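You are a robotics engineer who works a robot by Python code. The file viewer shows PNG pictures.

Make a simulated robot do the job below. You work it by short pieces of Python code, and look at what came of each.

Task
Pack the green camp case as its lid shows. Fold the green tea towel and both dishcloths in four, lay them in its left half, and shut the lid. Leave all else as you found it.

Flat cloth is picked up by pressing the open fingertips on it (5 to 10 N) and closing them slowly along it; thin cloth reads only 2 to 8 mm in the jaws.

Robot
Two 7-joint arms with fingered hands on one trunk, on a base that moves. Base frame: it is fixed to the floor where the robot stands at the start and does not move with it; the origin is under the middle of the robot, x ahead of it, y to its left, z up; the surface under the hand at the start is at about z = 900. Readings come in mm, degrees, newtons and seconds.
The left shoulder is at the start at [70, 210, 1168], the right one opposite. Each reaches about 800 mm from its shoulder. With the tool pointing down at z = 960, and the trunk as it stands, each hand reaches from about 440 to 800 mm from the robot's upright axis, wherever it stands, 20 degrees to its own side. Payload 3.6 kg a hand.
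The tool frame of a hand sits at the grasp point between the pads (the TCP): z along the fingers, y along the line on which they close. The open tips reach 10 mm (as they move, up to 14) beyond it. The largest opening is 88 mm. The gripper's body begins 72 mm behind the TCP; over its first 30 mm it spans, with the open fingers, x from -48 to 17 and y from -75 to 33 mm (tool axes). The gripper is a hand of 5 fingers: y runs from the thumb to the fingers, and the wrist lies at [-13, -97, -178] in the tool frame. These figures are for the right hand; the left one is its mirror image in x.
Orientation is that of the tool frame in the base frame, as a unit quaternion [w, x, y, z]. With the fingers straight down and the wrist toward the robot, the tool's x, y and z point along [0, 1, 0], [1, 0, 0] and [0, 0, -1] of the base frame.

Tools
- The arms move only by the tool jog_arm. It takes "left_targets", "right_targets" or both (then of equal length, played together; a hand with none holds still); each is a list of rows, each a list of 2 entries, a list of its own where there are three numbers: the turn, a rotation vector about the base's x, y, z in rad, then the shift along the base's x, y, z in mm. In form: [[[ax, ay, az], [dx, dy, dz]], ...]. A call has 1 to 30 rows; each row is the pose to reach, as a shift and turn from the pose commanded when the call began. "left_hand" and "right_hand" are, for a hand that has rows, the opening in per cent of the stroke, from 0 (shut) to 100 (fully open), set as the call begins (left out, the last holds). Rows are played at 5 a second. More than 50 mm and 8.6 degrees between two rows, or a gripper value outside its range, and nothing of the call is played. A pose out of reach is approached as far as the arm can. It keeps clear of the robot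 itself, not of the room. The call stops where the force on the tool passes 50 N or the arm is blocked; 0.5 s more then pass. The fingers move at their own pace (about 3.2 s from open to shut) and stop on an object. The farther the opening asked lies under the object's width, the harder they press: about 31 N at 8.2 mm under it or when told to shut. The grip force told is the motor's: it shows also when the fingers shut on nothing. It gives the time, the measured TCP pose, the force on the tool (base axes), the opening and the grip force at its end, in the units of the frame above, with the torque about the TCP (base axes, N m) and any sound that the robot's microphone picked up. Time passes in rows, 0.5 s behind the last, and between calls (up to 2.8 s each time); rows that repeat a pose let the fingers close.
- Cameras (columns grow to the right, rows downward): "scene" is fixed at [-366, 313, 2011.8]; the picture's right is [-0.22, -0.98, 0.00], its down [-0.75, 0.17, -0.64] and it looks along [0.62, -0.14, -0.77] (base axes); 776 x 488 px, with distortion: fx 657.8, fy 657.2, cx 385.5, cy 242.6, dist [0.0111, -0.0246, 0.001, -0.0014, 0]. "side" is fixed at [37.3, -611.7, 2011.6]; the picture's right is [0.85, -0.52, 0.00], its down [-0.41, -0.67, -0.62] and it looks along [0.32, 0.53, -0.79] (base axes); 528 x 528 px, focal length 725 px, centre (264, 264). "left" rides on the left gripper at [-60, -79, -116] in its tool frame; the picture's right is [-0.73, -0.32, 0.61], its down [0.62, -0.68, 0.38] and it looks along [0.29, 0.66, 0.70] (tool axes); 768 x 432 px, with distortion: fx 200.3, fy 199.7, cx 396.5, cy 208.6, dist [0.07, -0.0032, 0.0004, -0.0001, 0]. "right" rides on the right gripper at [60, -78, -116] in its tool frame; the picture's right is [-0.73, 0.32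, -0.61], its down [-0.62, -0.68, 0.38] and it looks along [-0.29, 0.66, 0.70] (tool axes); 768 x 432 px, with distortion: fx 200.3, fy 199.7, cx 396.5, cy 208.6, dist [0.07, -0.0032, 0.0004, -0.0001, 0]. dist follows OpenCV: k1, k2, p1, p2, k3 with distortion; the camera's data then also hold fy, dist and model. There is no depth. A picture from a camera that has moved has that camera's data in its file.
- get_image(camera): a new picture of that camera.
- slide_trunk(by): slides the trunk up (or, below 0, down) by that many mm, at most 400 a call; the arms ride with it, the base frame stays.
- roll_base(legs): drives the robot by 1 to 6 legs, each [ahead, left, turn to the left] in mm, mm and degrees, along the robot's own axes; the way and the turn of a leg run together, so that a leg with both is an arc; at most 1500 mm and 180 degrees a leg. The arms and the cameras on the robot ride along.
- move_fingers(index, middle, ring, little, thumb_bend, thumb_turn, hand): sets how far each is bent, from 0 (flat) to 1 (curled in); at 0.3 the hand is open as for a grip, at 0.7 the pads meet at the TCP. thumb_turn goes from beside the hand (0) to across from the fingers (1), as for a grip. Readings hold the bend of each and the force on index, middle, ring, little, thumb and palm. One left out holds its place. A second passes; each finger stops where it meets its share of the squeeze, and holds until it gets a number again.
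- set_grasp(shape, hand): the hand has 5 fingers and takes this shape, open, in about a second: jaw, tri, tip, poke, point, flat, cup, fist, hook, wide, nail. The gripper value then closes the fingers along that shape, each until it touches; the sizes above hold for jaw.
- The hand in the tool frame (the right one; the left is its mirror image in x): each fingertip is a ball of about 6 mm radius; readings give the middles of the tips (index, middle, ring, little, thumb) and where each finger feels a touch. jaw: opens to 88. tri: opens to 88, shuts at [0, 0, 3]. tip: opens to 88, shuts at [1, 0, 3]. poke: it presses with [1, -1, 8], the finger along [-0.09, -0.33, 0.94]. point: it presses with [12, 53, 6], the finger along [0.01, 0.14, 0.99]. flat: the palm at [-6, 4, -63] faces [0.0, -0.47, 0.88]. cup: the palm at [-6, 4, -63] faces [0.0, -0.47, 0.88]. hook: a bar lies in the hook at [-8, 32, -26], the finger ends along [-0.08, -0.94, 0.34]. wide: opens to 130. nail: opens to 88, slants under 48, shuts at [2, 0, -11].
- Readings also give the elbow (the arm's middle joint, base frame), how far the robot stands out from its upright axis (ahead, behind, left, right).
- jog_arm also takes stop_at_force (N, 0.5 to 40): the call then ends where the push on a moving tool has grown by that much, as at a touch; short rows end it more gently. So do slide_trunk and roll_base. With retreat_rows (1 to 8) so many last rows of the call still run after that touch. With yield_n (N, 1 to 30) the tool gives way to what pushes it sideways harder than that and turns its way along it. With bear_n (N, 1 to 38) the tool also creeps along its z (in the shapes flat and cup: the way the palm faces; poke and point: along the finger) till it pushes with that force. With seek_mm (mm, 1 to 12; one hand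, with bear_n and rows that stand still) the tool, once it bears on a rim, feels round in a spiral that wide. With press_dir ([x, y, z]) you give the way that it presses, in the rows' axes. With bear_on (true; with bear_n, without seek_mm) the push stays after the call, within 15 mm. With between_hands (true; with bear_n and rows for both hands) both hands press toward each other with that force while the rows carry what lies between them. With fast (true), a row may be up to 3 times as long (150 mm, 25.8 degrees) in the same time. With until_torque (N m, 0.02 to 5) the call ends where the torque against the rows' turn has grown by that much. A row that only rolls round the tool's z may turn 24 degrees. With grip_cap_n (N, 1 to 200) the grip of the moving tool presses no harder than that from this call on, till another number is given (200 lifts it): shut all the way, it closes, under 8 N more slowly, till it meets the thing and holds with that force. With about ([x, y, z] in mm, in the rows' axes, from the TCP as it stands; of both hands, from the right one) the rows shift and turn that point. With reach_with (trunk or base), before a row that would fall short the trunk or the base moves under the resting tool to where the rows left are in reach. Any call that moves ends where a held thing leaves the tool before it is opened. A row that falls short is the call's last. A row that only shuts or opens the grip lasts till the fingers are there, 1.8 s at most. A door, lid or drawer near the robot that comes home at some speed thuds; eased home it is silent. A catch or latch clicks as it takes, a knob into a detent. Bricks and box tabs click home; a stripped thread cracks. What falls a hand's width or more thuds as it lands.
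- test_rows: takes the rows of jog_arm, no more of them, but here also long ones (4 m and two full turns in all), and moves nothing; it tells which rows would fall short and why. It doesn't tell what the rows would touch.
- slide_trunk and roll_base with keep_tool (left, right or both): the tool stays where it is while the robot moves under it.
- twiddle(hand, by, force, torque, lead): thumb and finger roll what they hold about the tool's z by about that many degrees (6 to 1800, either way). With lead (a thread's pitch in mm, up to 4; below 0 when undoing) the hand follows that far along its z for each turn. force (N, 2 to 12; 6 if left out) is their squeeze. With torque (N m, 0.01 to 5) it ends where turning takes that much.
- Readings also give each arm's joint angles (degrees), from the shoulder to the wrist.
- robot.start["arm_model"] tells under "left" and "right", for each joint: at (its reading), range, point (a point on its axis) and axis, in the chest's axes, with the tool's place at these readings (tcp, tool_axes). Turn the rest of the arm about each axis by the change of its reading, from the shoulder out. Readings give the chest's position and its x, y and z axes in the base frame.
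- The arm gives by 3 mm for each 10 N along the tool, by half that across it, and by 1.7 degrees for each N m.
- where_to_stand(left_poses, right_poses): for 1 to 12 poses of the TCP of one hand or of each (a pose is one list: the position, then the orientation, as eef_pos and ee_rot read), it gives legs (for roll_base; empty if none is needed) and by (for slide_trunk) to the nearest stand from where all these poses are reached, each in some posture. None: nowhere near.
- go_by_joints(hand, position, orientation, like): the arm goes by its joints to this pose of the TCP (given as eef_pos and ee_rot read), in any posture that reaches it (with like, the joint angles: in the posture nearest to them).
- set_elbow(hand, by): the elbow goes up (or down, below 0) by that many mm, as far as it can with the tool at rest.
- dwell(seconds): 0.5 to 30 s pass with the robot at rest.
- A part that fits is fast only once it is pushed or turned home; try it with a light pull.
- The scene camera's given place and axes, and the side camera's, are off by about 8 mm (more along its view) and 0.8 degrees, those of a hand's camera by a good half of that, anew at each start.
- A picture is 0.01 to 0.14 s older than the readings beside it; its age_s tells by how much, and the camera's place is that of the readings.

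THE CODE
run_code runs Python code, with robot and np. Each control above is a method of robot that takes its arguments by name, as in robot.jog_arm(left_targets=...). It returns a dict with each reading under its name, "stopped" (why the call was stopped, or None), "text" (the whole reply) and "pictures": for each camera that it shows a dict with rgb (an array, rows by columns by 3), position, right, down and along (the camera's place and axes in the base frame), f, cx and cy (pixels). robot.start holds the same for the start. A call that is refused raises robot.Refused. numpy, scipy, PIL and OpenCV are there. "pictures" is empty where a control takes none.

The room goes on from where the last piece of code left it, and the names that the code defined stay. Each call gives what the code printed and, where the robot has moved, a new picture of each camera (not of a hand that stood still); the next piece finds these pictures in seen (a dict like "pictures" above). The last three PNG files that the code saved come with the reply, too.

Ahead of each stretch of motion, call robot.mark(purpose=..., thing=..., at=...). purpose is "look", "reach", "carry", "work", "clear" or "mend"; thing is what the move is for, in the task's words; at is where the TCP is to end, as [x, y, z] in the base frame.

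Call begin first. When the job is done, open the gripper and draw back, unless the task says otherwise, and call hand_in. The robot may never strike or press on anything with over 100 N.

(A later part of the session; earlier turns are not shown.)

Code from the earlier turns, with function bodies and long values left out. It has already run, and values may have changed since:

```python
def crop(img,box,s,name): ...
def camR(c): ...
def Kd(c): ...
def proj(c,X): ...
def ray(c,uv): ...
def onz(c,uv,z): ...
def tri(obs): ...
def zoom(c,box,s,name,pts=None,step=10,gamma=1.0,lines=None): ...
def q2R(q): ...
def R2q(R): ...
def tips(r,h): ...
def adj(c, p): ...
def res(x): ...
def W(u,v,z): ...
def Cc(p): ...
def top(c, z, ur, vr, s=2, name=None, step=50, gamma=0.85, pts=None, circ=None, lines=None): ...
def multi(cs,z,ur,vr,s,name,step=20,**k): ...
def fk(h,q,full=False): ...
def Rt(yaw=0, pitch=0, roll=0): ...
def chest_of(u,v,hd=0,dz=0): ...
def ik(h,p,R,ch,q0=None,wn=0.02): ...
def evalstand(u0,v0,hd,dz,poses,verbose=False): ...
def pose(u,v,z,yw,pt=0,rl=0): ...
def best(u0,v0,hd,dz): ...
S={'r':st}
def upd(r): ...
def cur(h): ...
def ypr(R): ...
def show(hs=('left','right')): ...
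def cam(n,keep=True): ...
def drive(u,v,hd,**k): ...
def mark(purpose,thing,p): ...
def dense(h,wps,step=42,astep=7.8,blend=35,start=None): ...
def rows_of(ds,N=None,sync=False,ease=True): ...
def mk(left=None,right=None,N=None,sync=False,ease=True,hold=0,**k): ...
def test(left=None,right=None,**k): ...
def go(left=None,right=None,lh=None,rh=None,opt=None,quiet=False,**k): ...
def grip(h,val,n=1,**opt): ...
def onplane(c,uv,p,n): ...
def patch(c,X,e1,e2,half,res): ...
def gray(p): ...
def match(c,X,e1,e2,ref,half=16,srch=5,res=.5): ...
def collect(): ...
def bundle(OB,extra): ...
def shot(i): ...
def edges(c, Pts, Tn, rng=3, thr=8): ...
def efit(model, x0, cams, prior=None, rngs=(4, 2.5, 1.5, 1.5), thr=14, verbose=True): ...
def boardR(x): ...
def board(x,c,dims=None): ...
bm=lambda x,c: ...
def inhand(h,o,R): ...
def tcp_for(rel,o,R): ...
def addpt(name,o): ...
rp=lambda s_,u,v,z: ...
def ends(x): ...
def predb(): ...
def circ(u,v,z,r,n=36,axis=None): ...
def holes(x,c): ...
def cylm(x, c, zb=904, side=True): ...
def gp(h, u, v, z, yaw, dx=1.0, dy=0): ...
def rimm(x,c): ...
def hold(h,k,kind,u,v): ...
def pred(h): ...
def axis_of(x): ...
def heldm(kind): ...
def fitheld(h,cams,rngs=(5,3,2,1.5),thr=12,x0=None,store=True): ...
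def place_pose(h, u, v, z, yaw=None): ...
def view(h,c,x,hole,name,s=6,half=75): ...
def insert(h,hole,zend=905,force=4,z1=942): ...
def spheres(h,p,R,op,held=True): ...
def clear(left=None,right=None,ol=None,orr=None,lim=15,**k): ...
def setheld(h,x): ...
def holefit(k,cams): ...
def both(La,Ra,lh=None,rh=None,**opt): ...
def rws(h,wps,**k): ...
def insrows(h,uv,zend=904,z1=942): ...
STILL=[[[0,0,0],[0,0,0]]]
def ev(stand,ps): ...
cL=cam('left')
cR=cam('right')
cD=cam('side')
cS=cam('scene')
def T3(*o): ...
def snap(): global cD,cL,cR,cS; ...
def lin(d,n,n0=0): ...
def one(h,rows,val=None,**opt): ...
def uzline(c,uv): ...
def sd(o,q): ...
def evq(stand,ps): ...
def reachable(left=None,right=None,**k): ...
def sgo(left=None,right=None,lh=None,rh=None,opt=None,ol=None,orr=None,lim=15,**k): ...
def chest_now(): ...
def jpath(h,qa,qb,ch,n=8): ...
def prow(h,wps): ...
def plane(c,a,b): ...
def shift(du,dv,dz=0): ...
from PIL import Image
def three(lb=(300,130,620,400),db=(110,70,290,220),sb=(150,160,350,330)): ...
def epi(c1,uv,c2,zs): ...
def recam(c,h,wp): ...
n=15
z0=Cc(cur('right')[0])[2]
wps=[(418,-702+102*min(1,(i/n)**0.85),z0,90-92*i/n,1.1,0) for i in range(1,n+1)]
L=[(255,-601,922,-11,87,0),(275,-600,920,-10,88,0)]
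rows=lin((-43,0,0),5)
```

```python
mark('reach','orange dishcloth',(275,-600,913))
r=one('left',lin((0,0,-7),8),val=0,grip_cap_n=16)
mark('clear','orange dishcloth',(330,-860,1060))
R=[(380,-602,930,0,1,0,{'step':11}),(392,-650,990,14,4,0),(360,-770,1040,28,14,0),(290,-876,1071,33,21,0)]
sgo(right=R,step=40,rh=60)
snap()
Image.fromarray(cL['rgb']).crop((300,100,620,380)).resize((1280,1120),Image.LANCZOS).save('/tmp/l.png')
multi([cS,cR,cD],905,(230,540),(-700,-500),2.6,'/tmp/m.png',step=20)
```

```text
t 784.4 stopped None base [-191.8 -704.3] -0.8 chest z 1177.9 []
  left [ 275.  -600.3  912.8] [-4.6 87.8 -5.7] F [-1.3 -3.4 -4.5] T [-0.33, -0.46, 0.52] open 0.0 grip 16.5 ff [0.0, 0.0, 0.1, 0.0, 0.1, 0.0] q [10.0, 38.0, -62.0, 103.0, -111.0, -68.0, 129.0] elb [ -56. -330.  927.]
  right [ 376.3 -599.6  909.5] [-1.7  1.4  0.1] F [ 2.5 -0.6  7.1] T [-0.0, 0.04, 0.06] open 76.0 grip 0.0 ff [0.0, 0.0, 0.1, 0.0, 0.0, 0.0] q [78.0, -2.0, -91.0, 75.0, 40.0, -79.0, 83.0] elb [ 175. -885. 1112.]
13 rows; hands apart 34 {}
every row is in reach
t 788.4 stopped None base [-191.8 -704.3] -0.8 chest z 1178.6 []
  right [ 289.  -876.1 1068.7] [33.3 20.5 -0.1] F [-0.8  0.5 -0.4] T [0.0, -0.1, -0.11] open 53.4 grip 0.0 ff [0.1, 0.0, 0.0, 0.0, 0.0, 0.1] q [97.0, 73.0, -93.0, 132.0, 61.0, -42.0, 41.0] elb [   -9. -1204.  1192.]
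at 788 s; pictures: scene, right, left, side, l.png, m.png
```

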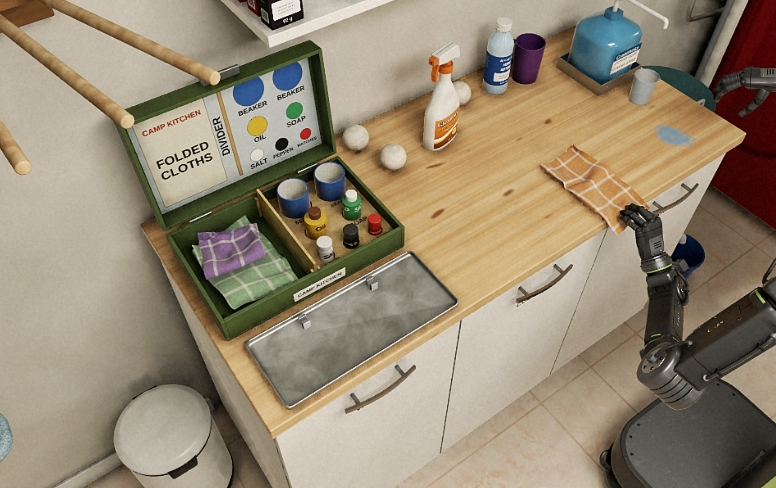

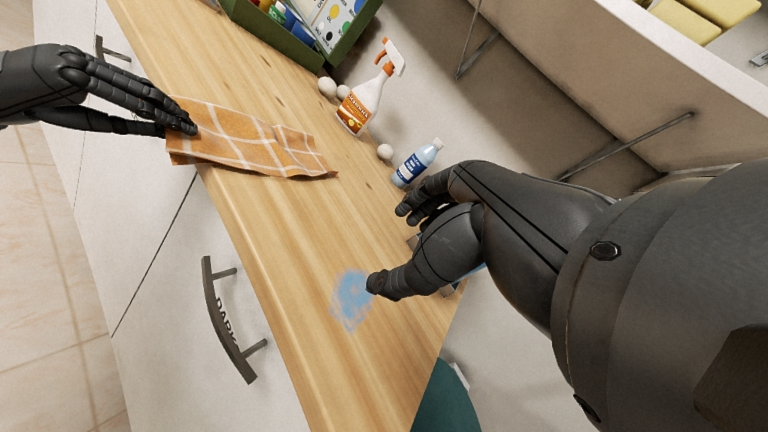

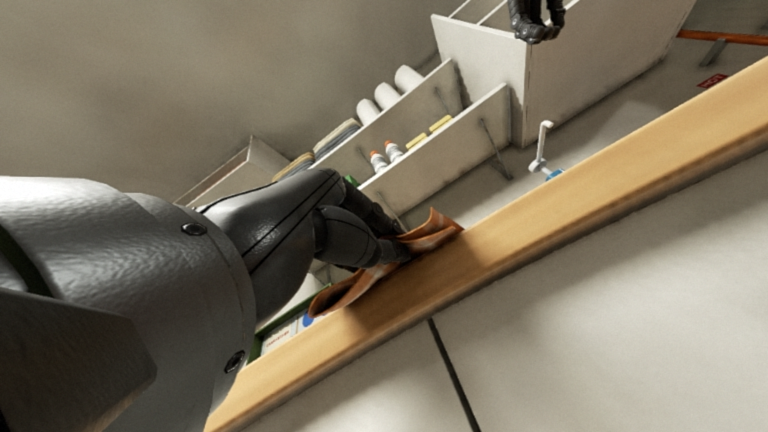

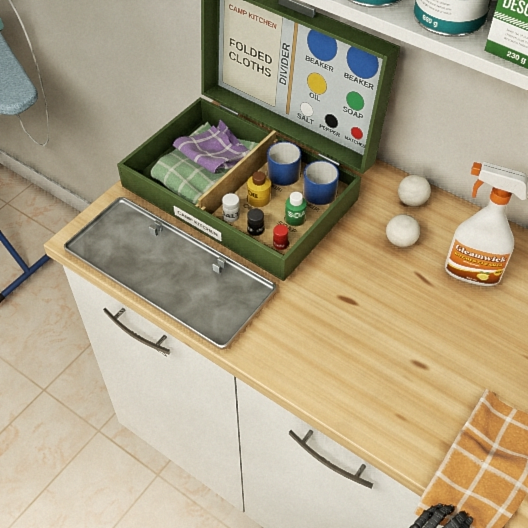

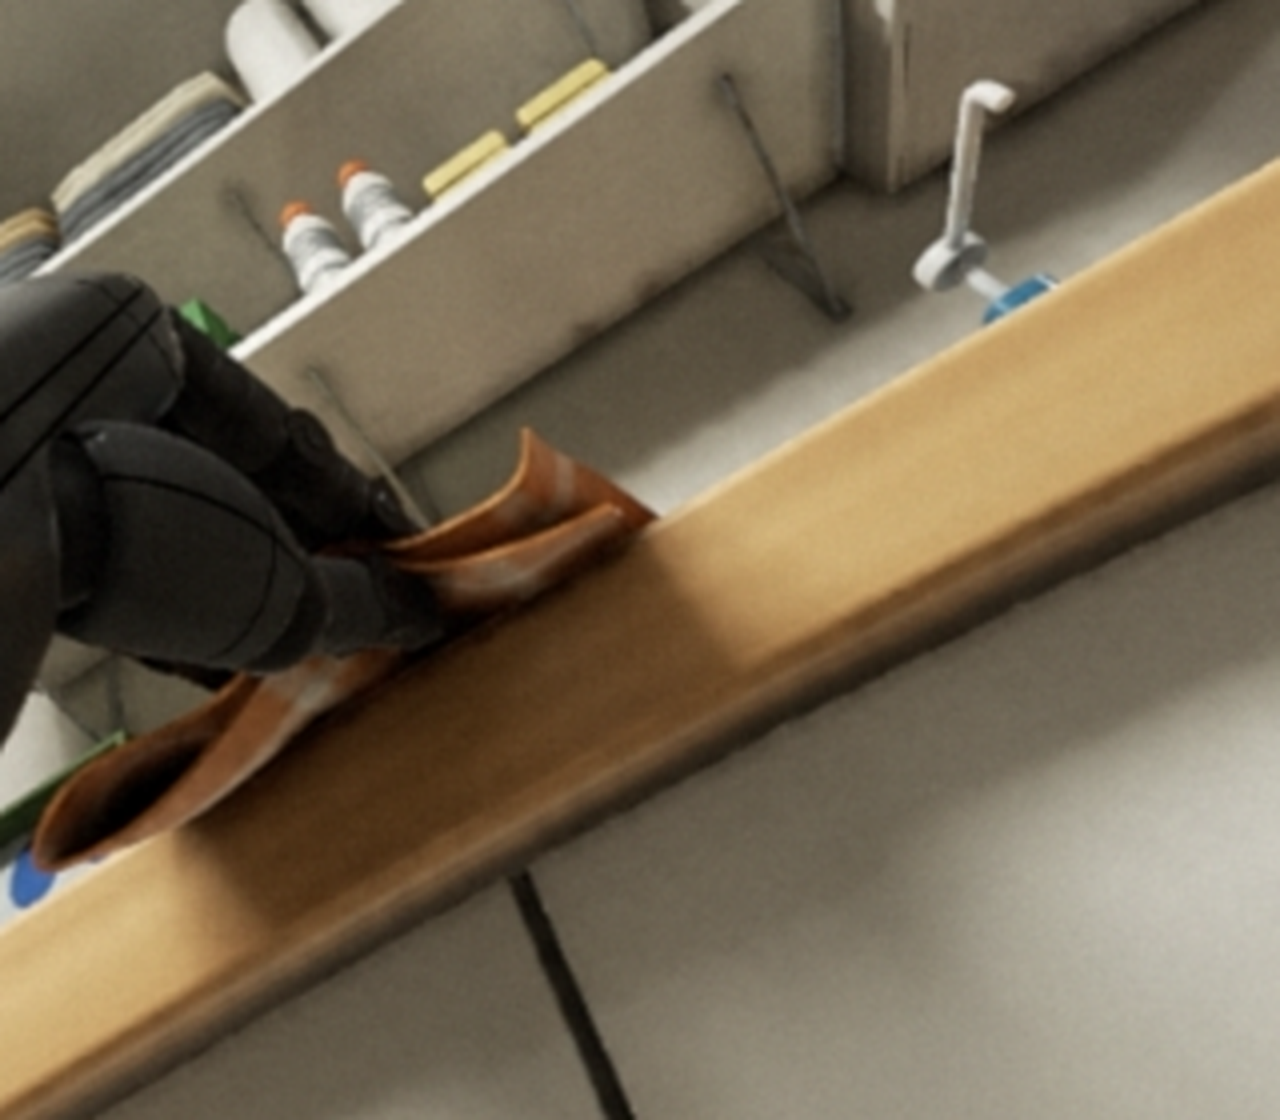

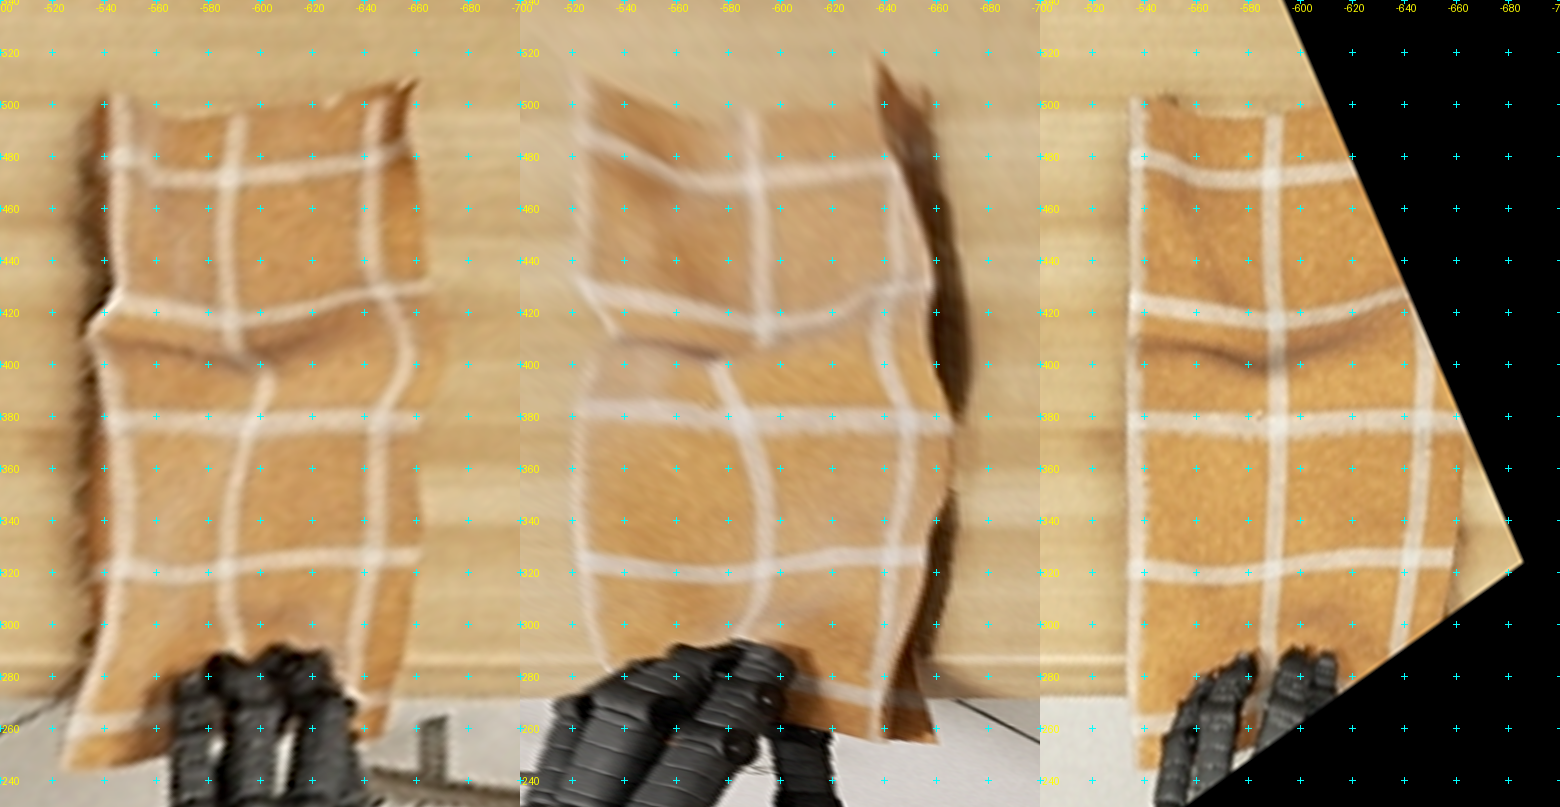

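```python
cands={
'a':[(284,-600,945,-8,70,0),(308,-592,1000,-8,52,0),(342,-570,1075,-8,36,0),(378,-545,1160,-8,24,0),(392,-535,1235,-8,24,0)],
'b':[(284,-600,945,-8,72,0),(308,-588,1000,-8,56,0),(342,-560,1075,-8,40,0),(378,-540,1160,-8,28,0),(392,-535,1235,-8,28,0)],
'c':[(284,-600,945,-10,72,0),(308,-588,1000,-14,54,0),(342,-560,1075,-16,34,0),(378,-540,1160,-16,20,0),(392,-535,1235,-14,20,0)],
}
for k,w in cands.items(): print(k,reachable(w,None,step=26))
```

```text
a (True, 'every row is in reach')
b (True, 'every row is in reach')
c (True, 'every row is in reach')
at 788 s; pictures: scene, side
```

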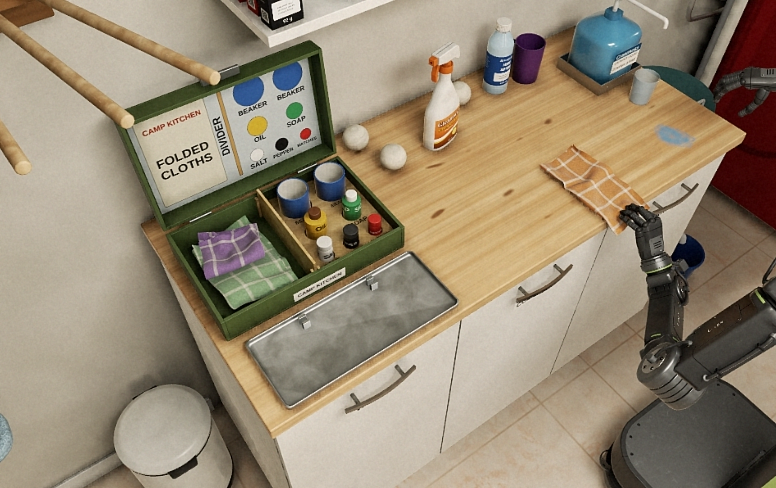

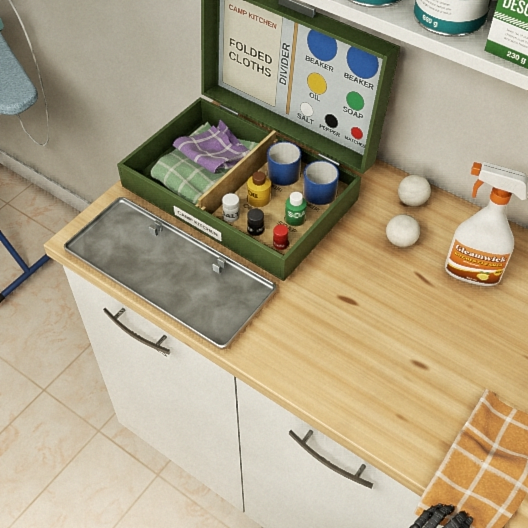

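```python
mark('carry','orange dishcloth',(380,-545,1160))
L=[(284,-600,945,-8,70,0),(308,-592,1000,-8,50,0),(344,-572,1075,-8,32,0),(382,-545,1160,-8,20,0)]
sgo(left=L,step=26)
snap()
Image.fromarray(cL['rgb']).crop((330,130,600,380)).resize((1080,1000),Image.LANCZOS).save('/tmp/l.png')
Image.fromarray(cR['rgb']).crop((150,0,400,200)).resize((1250,1000),Image.LANCZOS).save('/tmp/r.png')
Image.fromarray(cS['rgb']).crop((500,40,680,210)).resize((1080,1020),Image.LANCZOS).save('/tmp/s.png')
```

```text
14 rows; hands apart 235 {}
every row is in reach
t 792.4 stopped None base [-191.8 -704.3] -0.8 chest z 1179.7 []
  left [ 381.5 -544.  1159.5] [-8.2 20.4  0. ] F [-0.5 -1.5 -1.5] T [0.1, -0.19, 0.17] open 0.0 grip 16.3 ff [0.0, 0.0, 0.0, 0.0, 0.0, 0.0] q [82.0, 50.0, -58.0, 116.0, 50.0, -81.0, 52.0] elb [ 100. -280. 1165.]
at 793 s; pictures: scene, left, side, l.png, r.png, s.png
```

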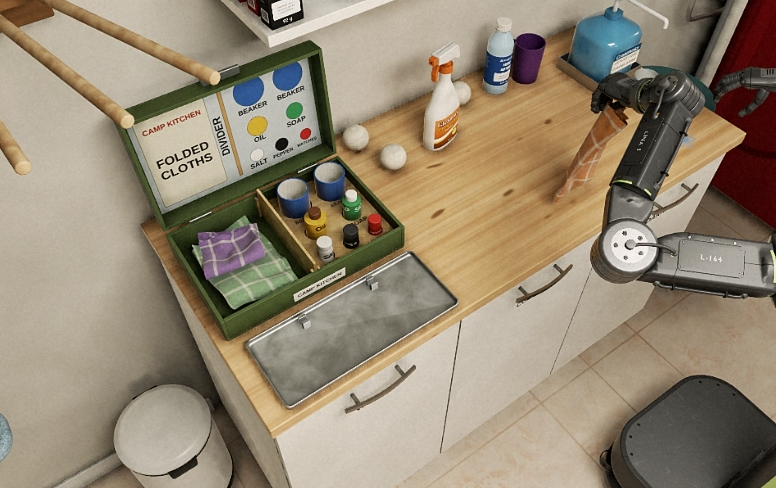

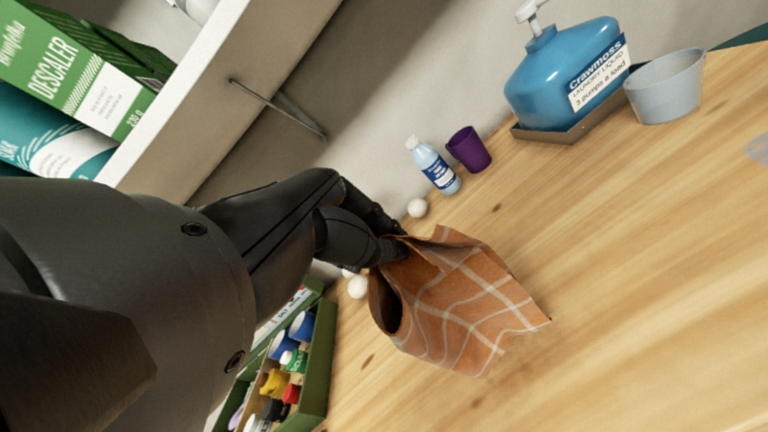

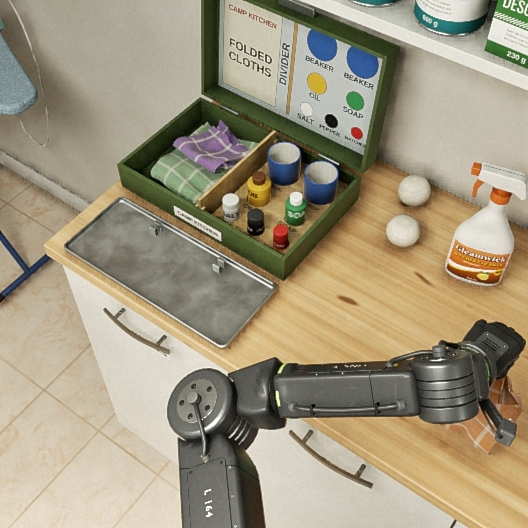

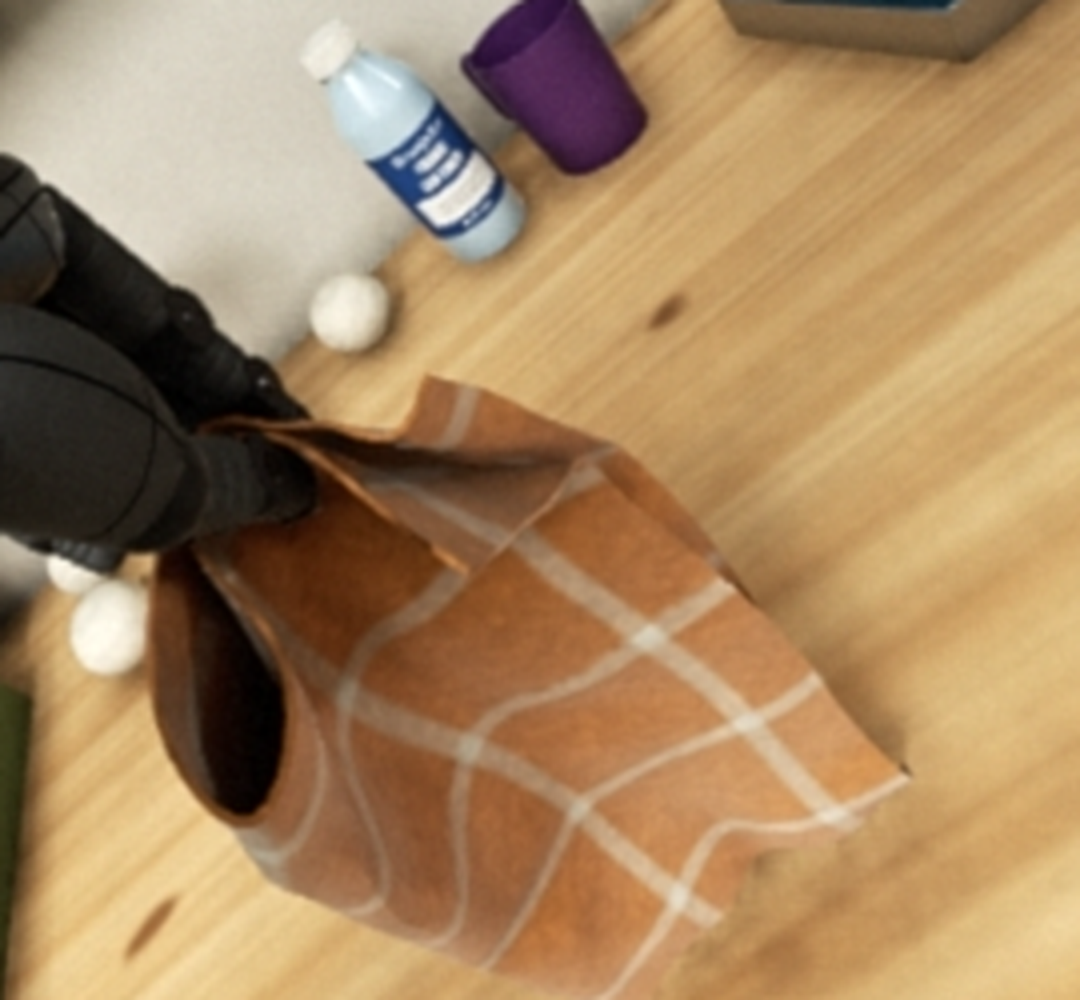

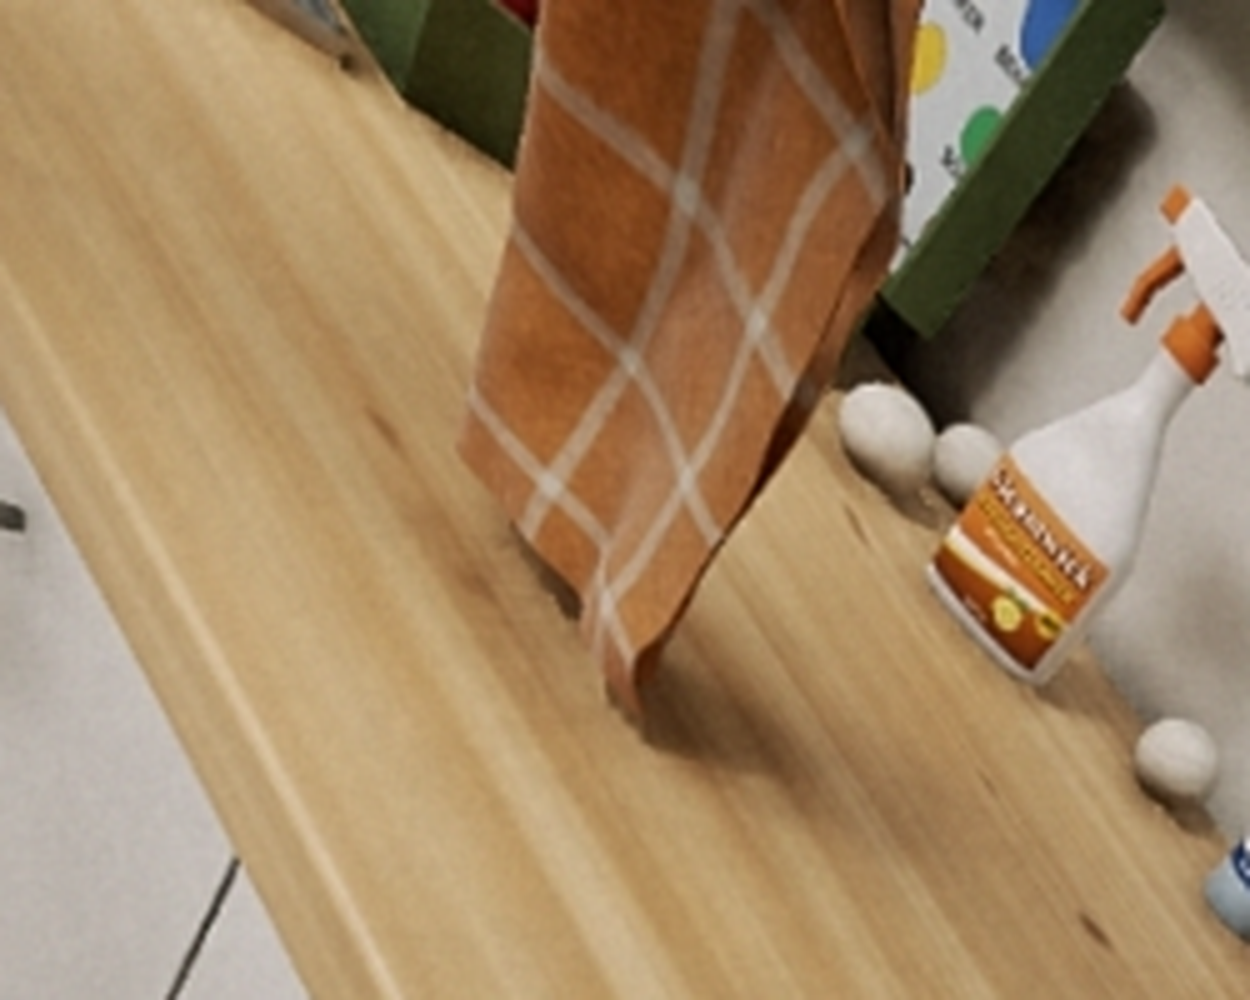

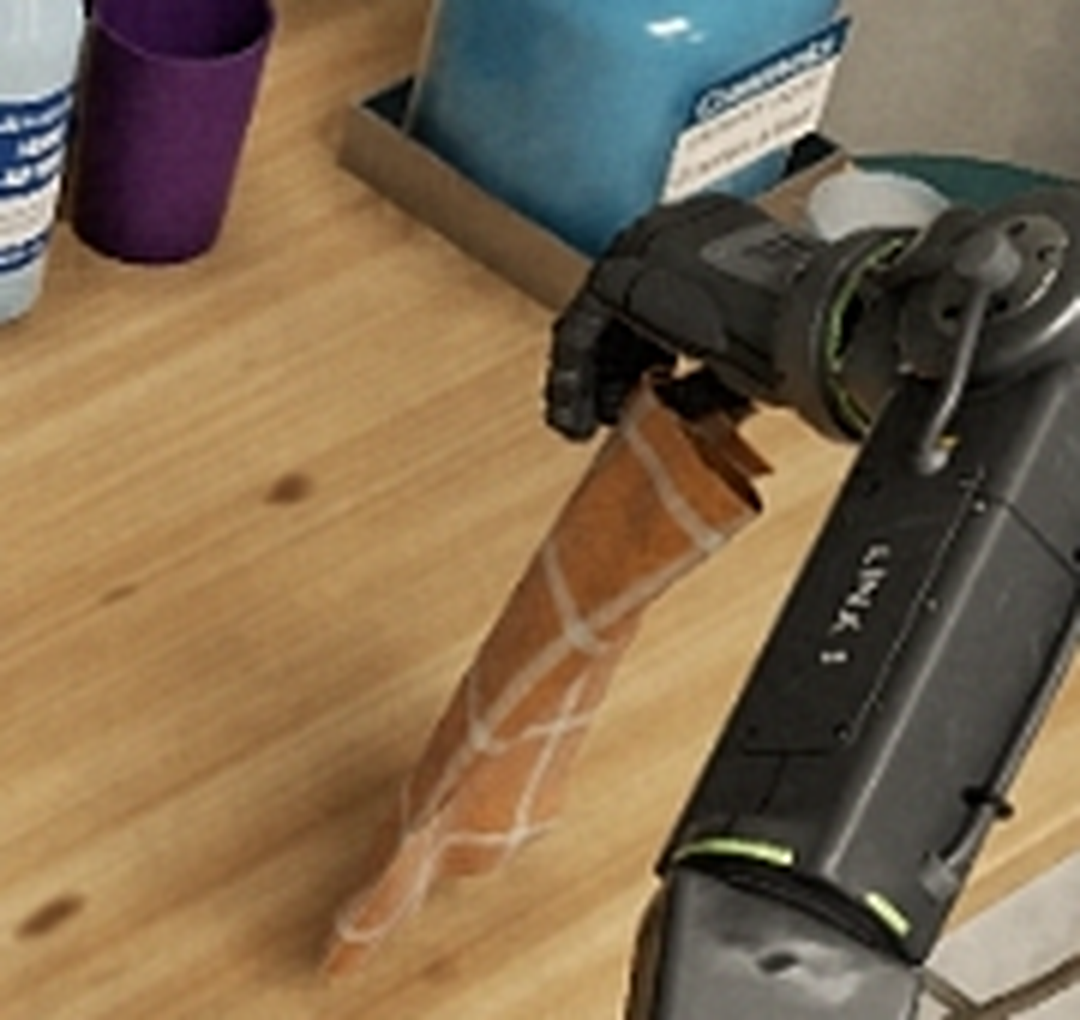

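```python
a=T3((cL,(551,320)),(cR,(278,145)))
a=T3((cL,(557,324.5)),(cR,(278,145)))
b=T3((cL,(487,377)),(cR,(242,90)),(cS,(555,202.5)))
b=T3((cR,(242,90)),(cS,(555,202.5)))
T3((cL,(500,353)),(cR,(260,97)))
T3((cL,(391,335)),(cS,(626,125)))
zoom(cL,(440,280,580,400),9,'/tmp/l.png',step=10)
```

```text
[ 397.5 -587.4  904.7] [2.3, 1.5]
[ 392.4 -589.9  906.7] [5.1, 3.3]
[ 382.9 -473.7  917.2] [2.8, 1.5, 1.1]
[ 383.5 -470.9  918.2] [0.4, 0.3]
[ 383.1 -515.8  942.8] [2.0, 1.4]
[ 315.9 -528.2 1164.2] [0.1, 0.0]
at 793 s; pictures: l.png
```

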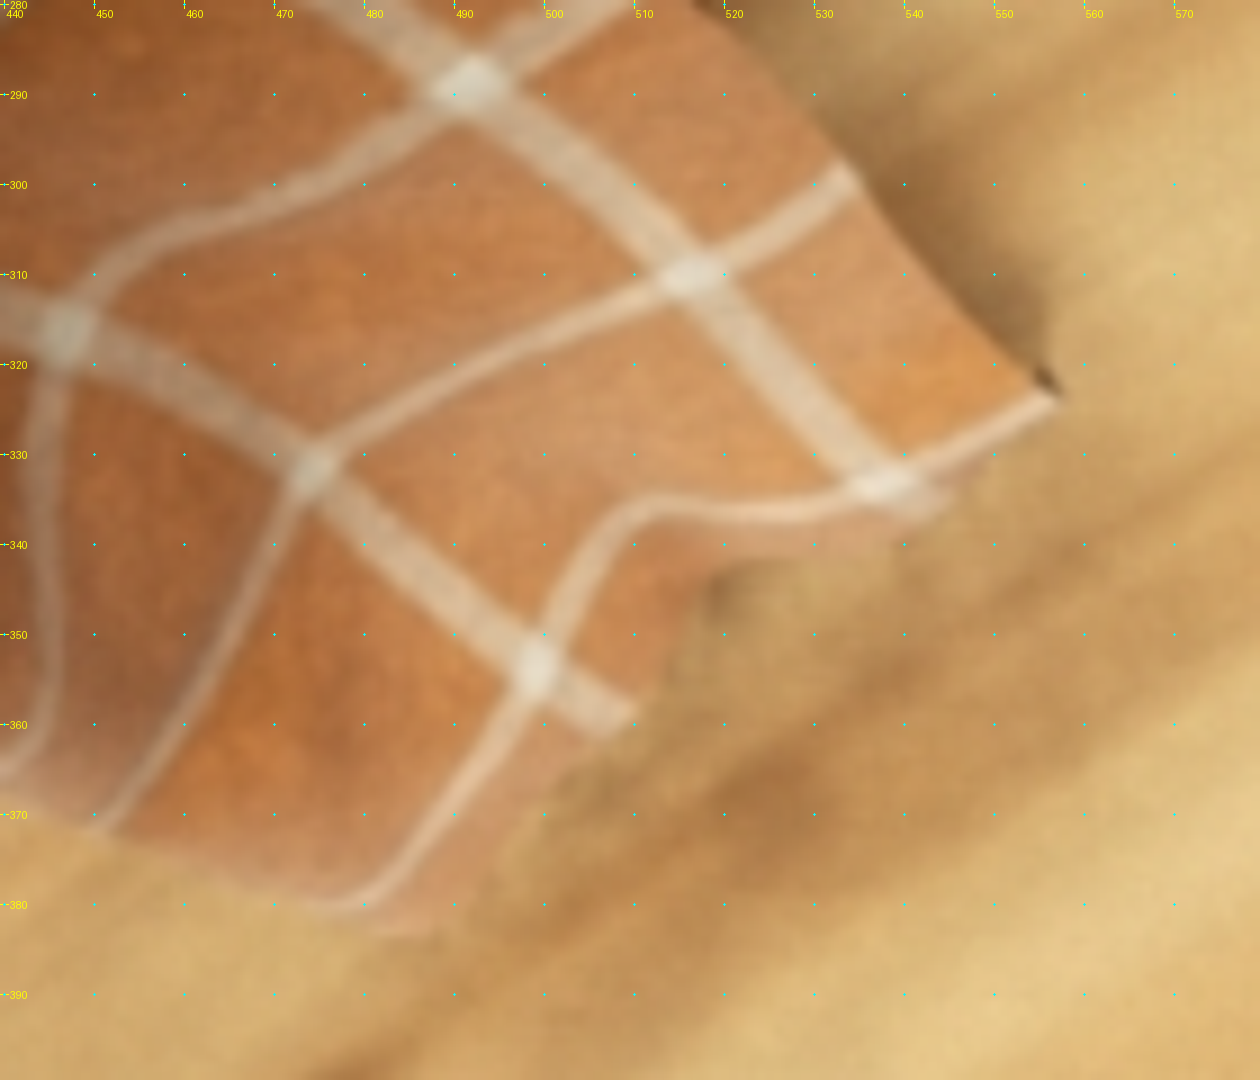

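```python
mark('carry','orange dishcloth',(565,170,1232))
sgo(left=[(384,-530,1232,-8,32,0)],step=26)
import inspect
x,y,hd=S['r']['robot x, y, heading'] if 'robot x, y, heading' in S['r'] else (None,None,None)
print([k for k in S['r'].keys()])
show()
```

```text
5 rows; hands apart 280 {}
every row is in reach
t 794.4 stopped None base [-191.8 -704.3] -0.8 chest z 1178.5 []
  left [ 384.4 -529.4 1232.3] [-8.1 31.5  0.2] F [-0.7 -2.4 -2.1] T [0.12, -0.29, 0.3] open 0.0 grip 16.5 ff [0.0, 0.0, 0.1, 0.0, 0.1, 0.0] q [96.0, 56.0, -66.0, 117.0, 50.0, -72.0, 55.0] elb [  78. -262. 1210.]
['stopped', 'text', 'time', 'left_eef_pos', 'left_ee_rot', 'left_force', 'left_ft_torque', 'left_opening', 'left_gripper_force', 'left_shape', 'left_bend', 'left_finger forces', 'left_fingertips', 'left_joint angles', 'left_elbow', 'right_eef_pos', 'right_ee_rot', 'right_force', 'right_ft_torque', 'right_opening', 'right_gripper_force', 'right_shape', 'right_bend', 'right_finger forces', 'right_fingertips', 'right_joint angles', 'right_elbow', 'trunk travel left (down, up)', 'robot x, y, heading', 'stands out', 'chest position', 'chest axes', 'pictures', 'arm_model', "left joints allow a turn about the tool's z of", "right joints allow a turn about the tool's z of", 'left_touch', 'stopped in row 4 (left hand)', 'left_mean force', 'right_mean force', 'stopped in row 17 (left hand)', 'right_touch', 'stopped in row 11 (right hand)', 'stopped in row 11 (left hand)', 'stopped in row 12 (right hand)', 'stopped in row 1 (left hand)', 'left hand out of reach, approached as far as the arm can', 'right hand out of reach, approached as far as the arm can', 'stopped in row 3 (right hand)', 'stopped in row 4 (right hand)']
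t 794.4 stopped None base [-191.8 -704.3] -0.8 chest z 1178.5 []
  left [ 384.4 -529.4 1232.3] [-8.1 31.5  0.2] F [-0.7 -2.4 -2.1] T [0.12, -0.29, 0.3] open 0.0 grip 16.5 ff [0.0, 0.0, 0.1, 0.0, 0.1, 0.0] q [96.0, 56.0, -66.0, 117.0, 50.0, -72.0, 55.0] elb [  78. -262. 1210.]
  right [ 289.  -875.7 1068.7] [33.3 20.5 -0.1] F [-1.2  0.5 -0.3] T [0.01, -0.14, -0.15] open 53.4 grip 0.1 ff [0.0, 0.0, 0.0, 0.0, 0.1, 0.0] q [97.0, 73.0, -93.0, 132.0, 61.0, -42.0, 41.0] elb [  -11. -1204.  1192.]
at 794 s; pictures: scene, left, side
```

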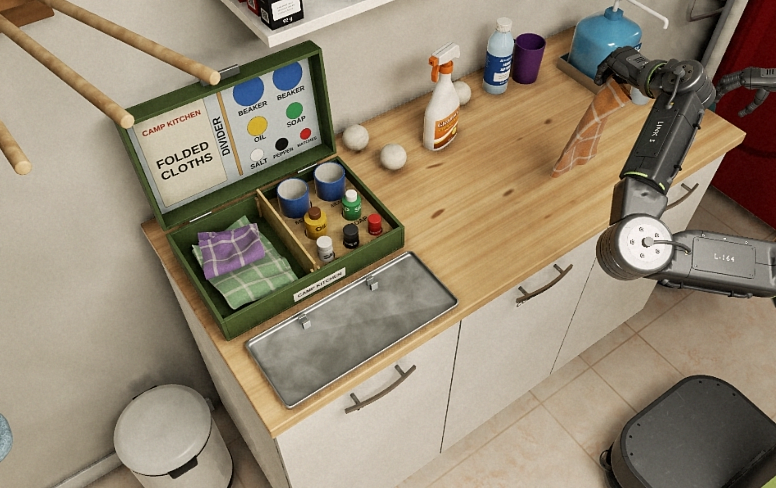

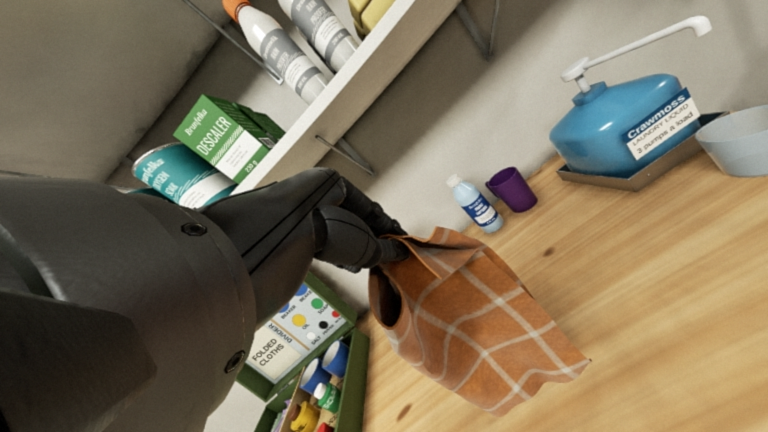

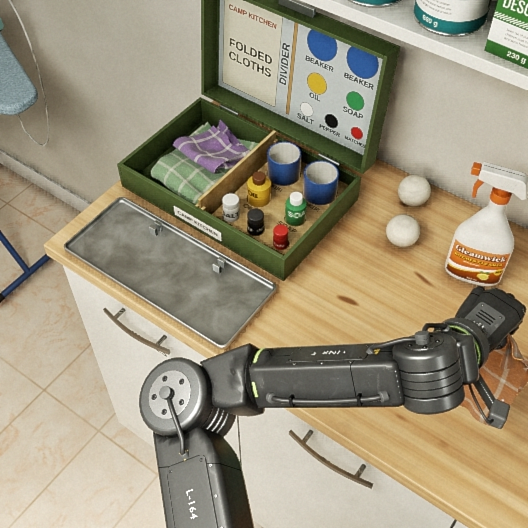

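```python
upd(robot.roll_base(legs=[[42,690,0.8],[126,2,0]]))
show()
snap()
T3((cL,(590,361)),(cD,(0,0))) if False else None
Image.fromarray(cD['rgb']).crop((80,0,320,240)).resize((1200,1200),Image.LANCZOS).save('/tmp/d.png')
Image.fromarray(cR['rgb']).crop((130,0,420,200)).resize((1160,800),Image.LANCZOS).save('/tmp/r.png')
```

```text
t 800.2 stopped None base [-21.8 -23.5] 1.0 chest z 1178.5 []
  left [ 550.5  166.3 1231. ] [-6.4 31.6  0.2] F [-0.5 -1.9 -1.9] T [0.09, -0.22, 0.26] open 0.0 grip 15.8 ff [0.0, 0.1, 0.1, 0.1, 0.0, 0.0] q [96.0, 56.0, -66.0, 117.0, 50.0, -72.0, 55.0] elb [ 235.  426. 1210.]
  right [ 464.9 -182.4 1067.7] [34.8 20.4 -0. ] F [-0.9  0.   0.9] T [-0.05, -0.03, -0.08] open 53.4 grip 0.1 ff [0.0, 0.1, 0.1, 0.0, 0.1, 0.0] q [97.0, 73.0, -93.0, 132.0, 61.0, -42.0, 41.0] elb [ 174. -520. 1192.]
at 801 s; pictures: scene, right, left, side, d.png, r.png
```

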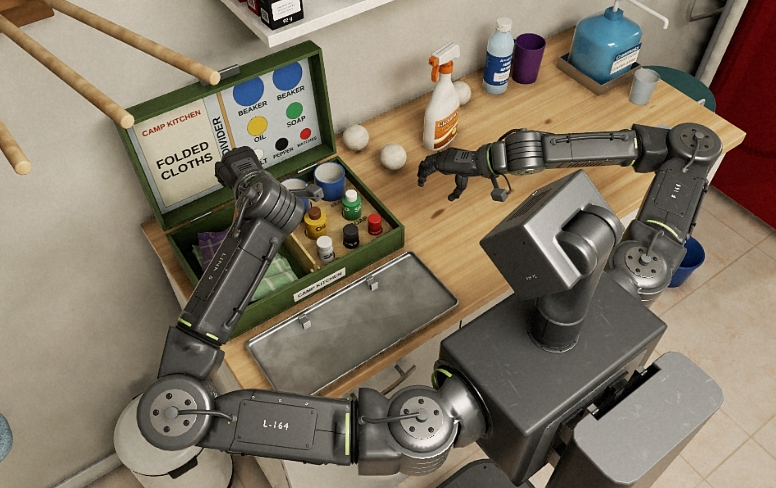

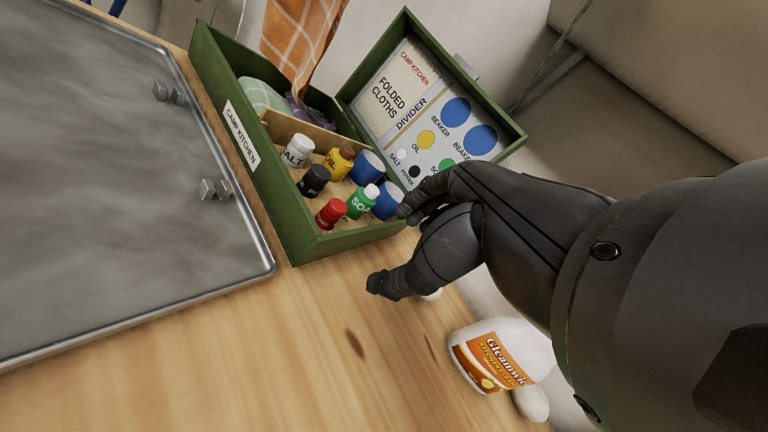

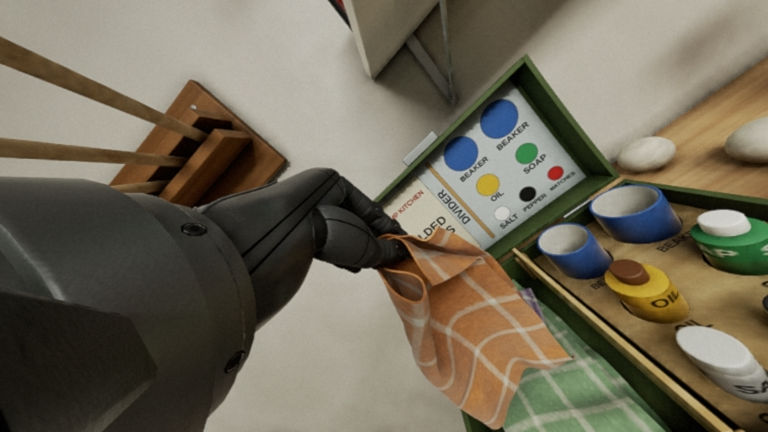

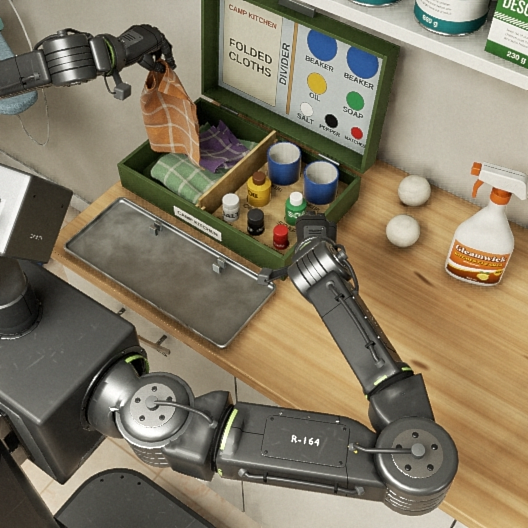

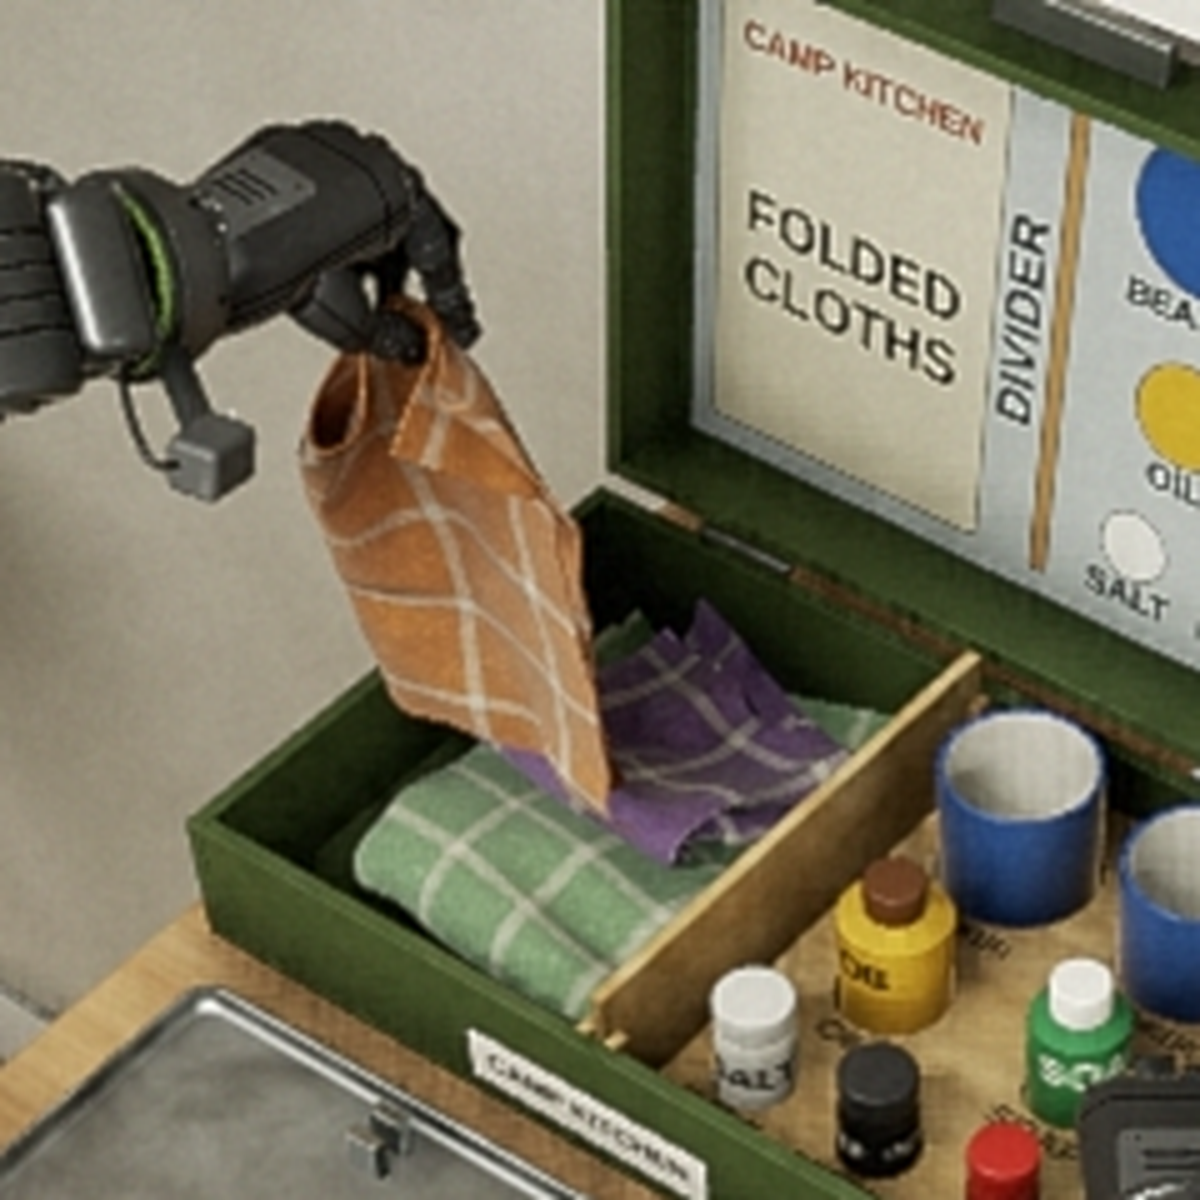

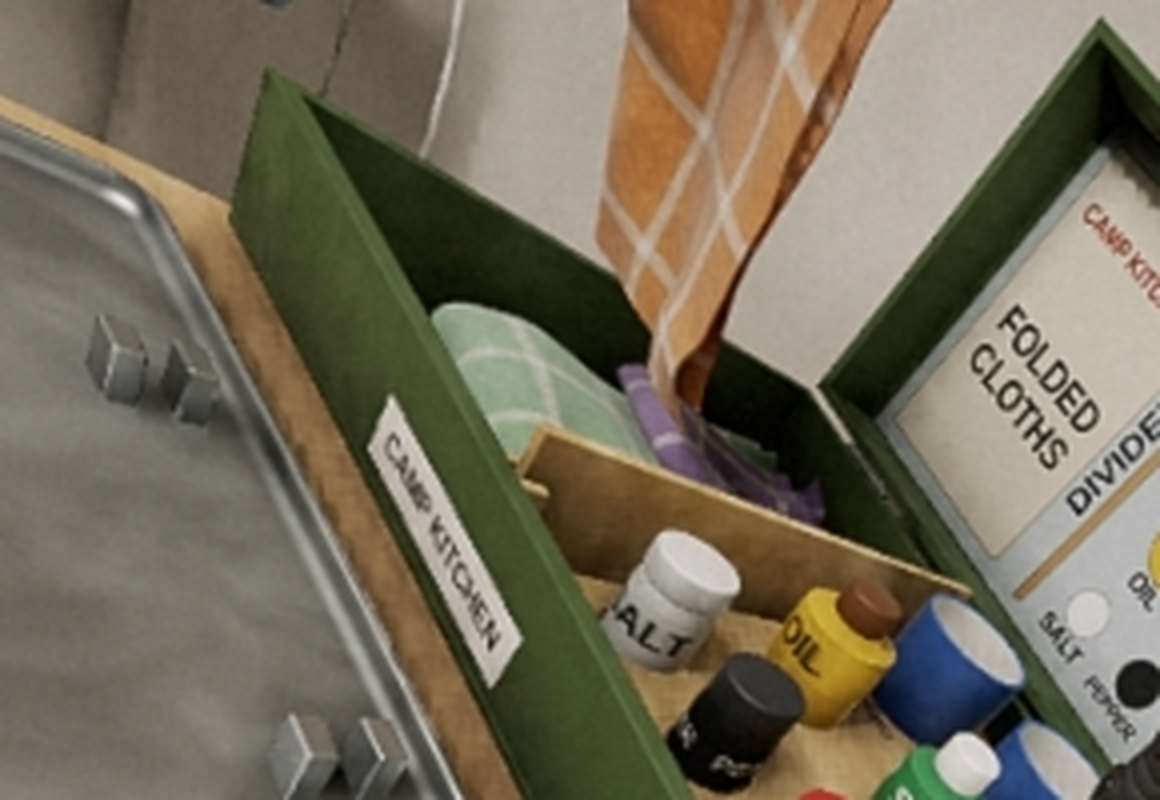

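```python
T3((cD,(201.5,163.5)),(cL,(575,358)),(cR,(300,106)))
T3((cD,(158.5,140)),(cR,(279,61)))
vv=168
P1=[(610,vv,1222,-2,24,0),(668,vv,1200,0,16,0),(672,vv,1176,0,14,0),(646,vv,1155,0,16,0,{'step':16}),(608,vv,1122,0,20,0,{'step':18}),(572,vv,1085,0,24,0,{'step':18}),(540,vv+2,1046,0,28,0,{'step':18})]
P2=[(562,vv+4,1044,-2,15,0),(600,vv+5,1030,-4,0,0),(628,vv+6,1002,-7,-12,0),(645,vv+6,972,-9,-22,0),(665,vv+6,984,-9,-22,0)]
print(reachable(P1,None,step=24)); print(reachable(P1+P2,None,step=40))
clear(P1,None,step=24,ol=0)
```

```text
[575.9 131.1 987.4] [3.8, 7.0, 3.0]
[588.8 254.2 987.7] [2.2, 3.1]
(True, 'every row is in reach')
(True, 'every row is in reach')
18 rows; hands apart 248 {}
every row is in reach
at 804 s; pictures: scene, side
```

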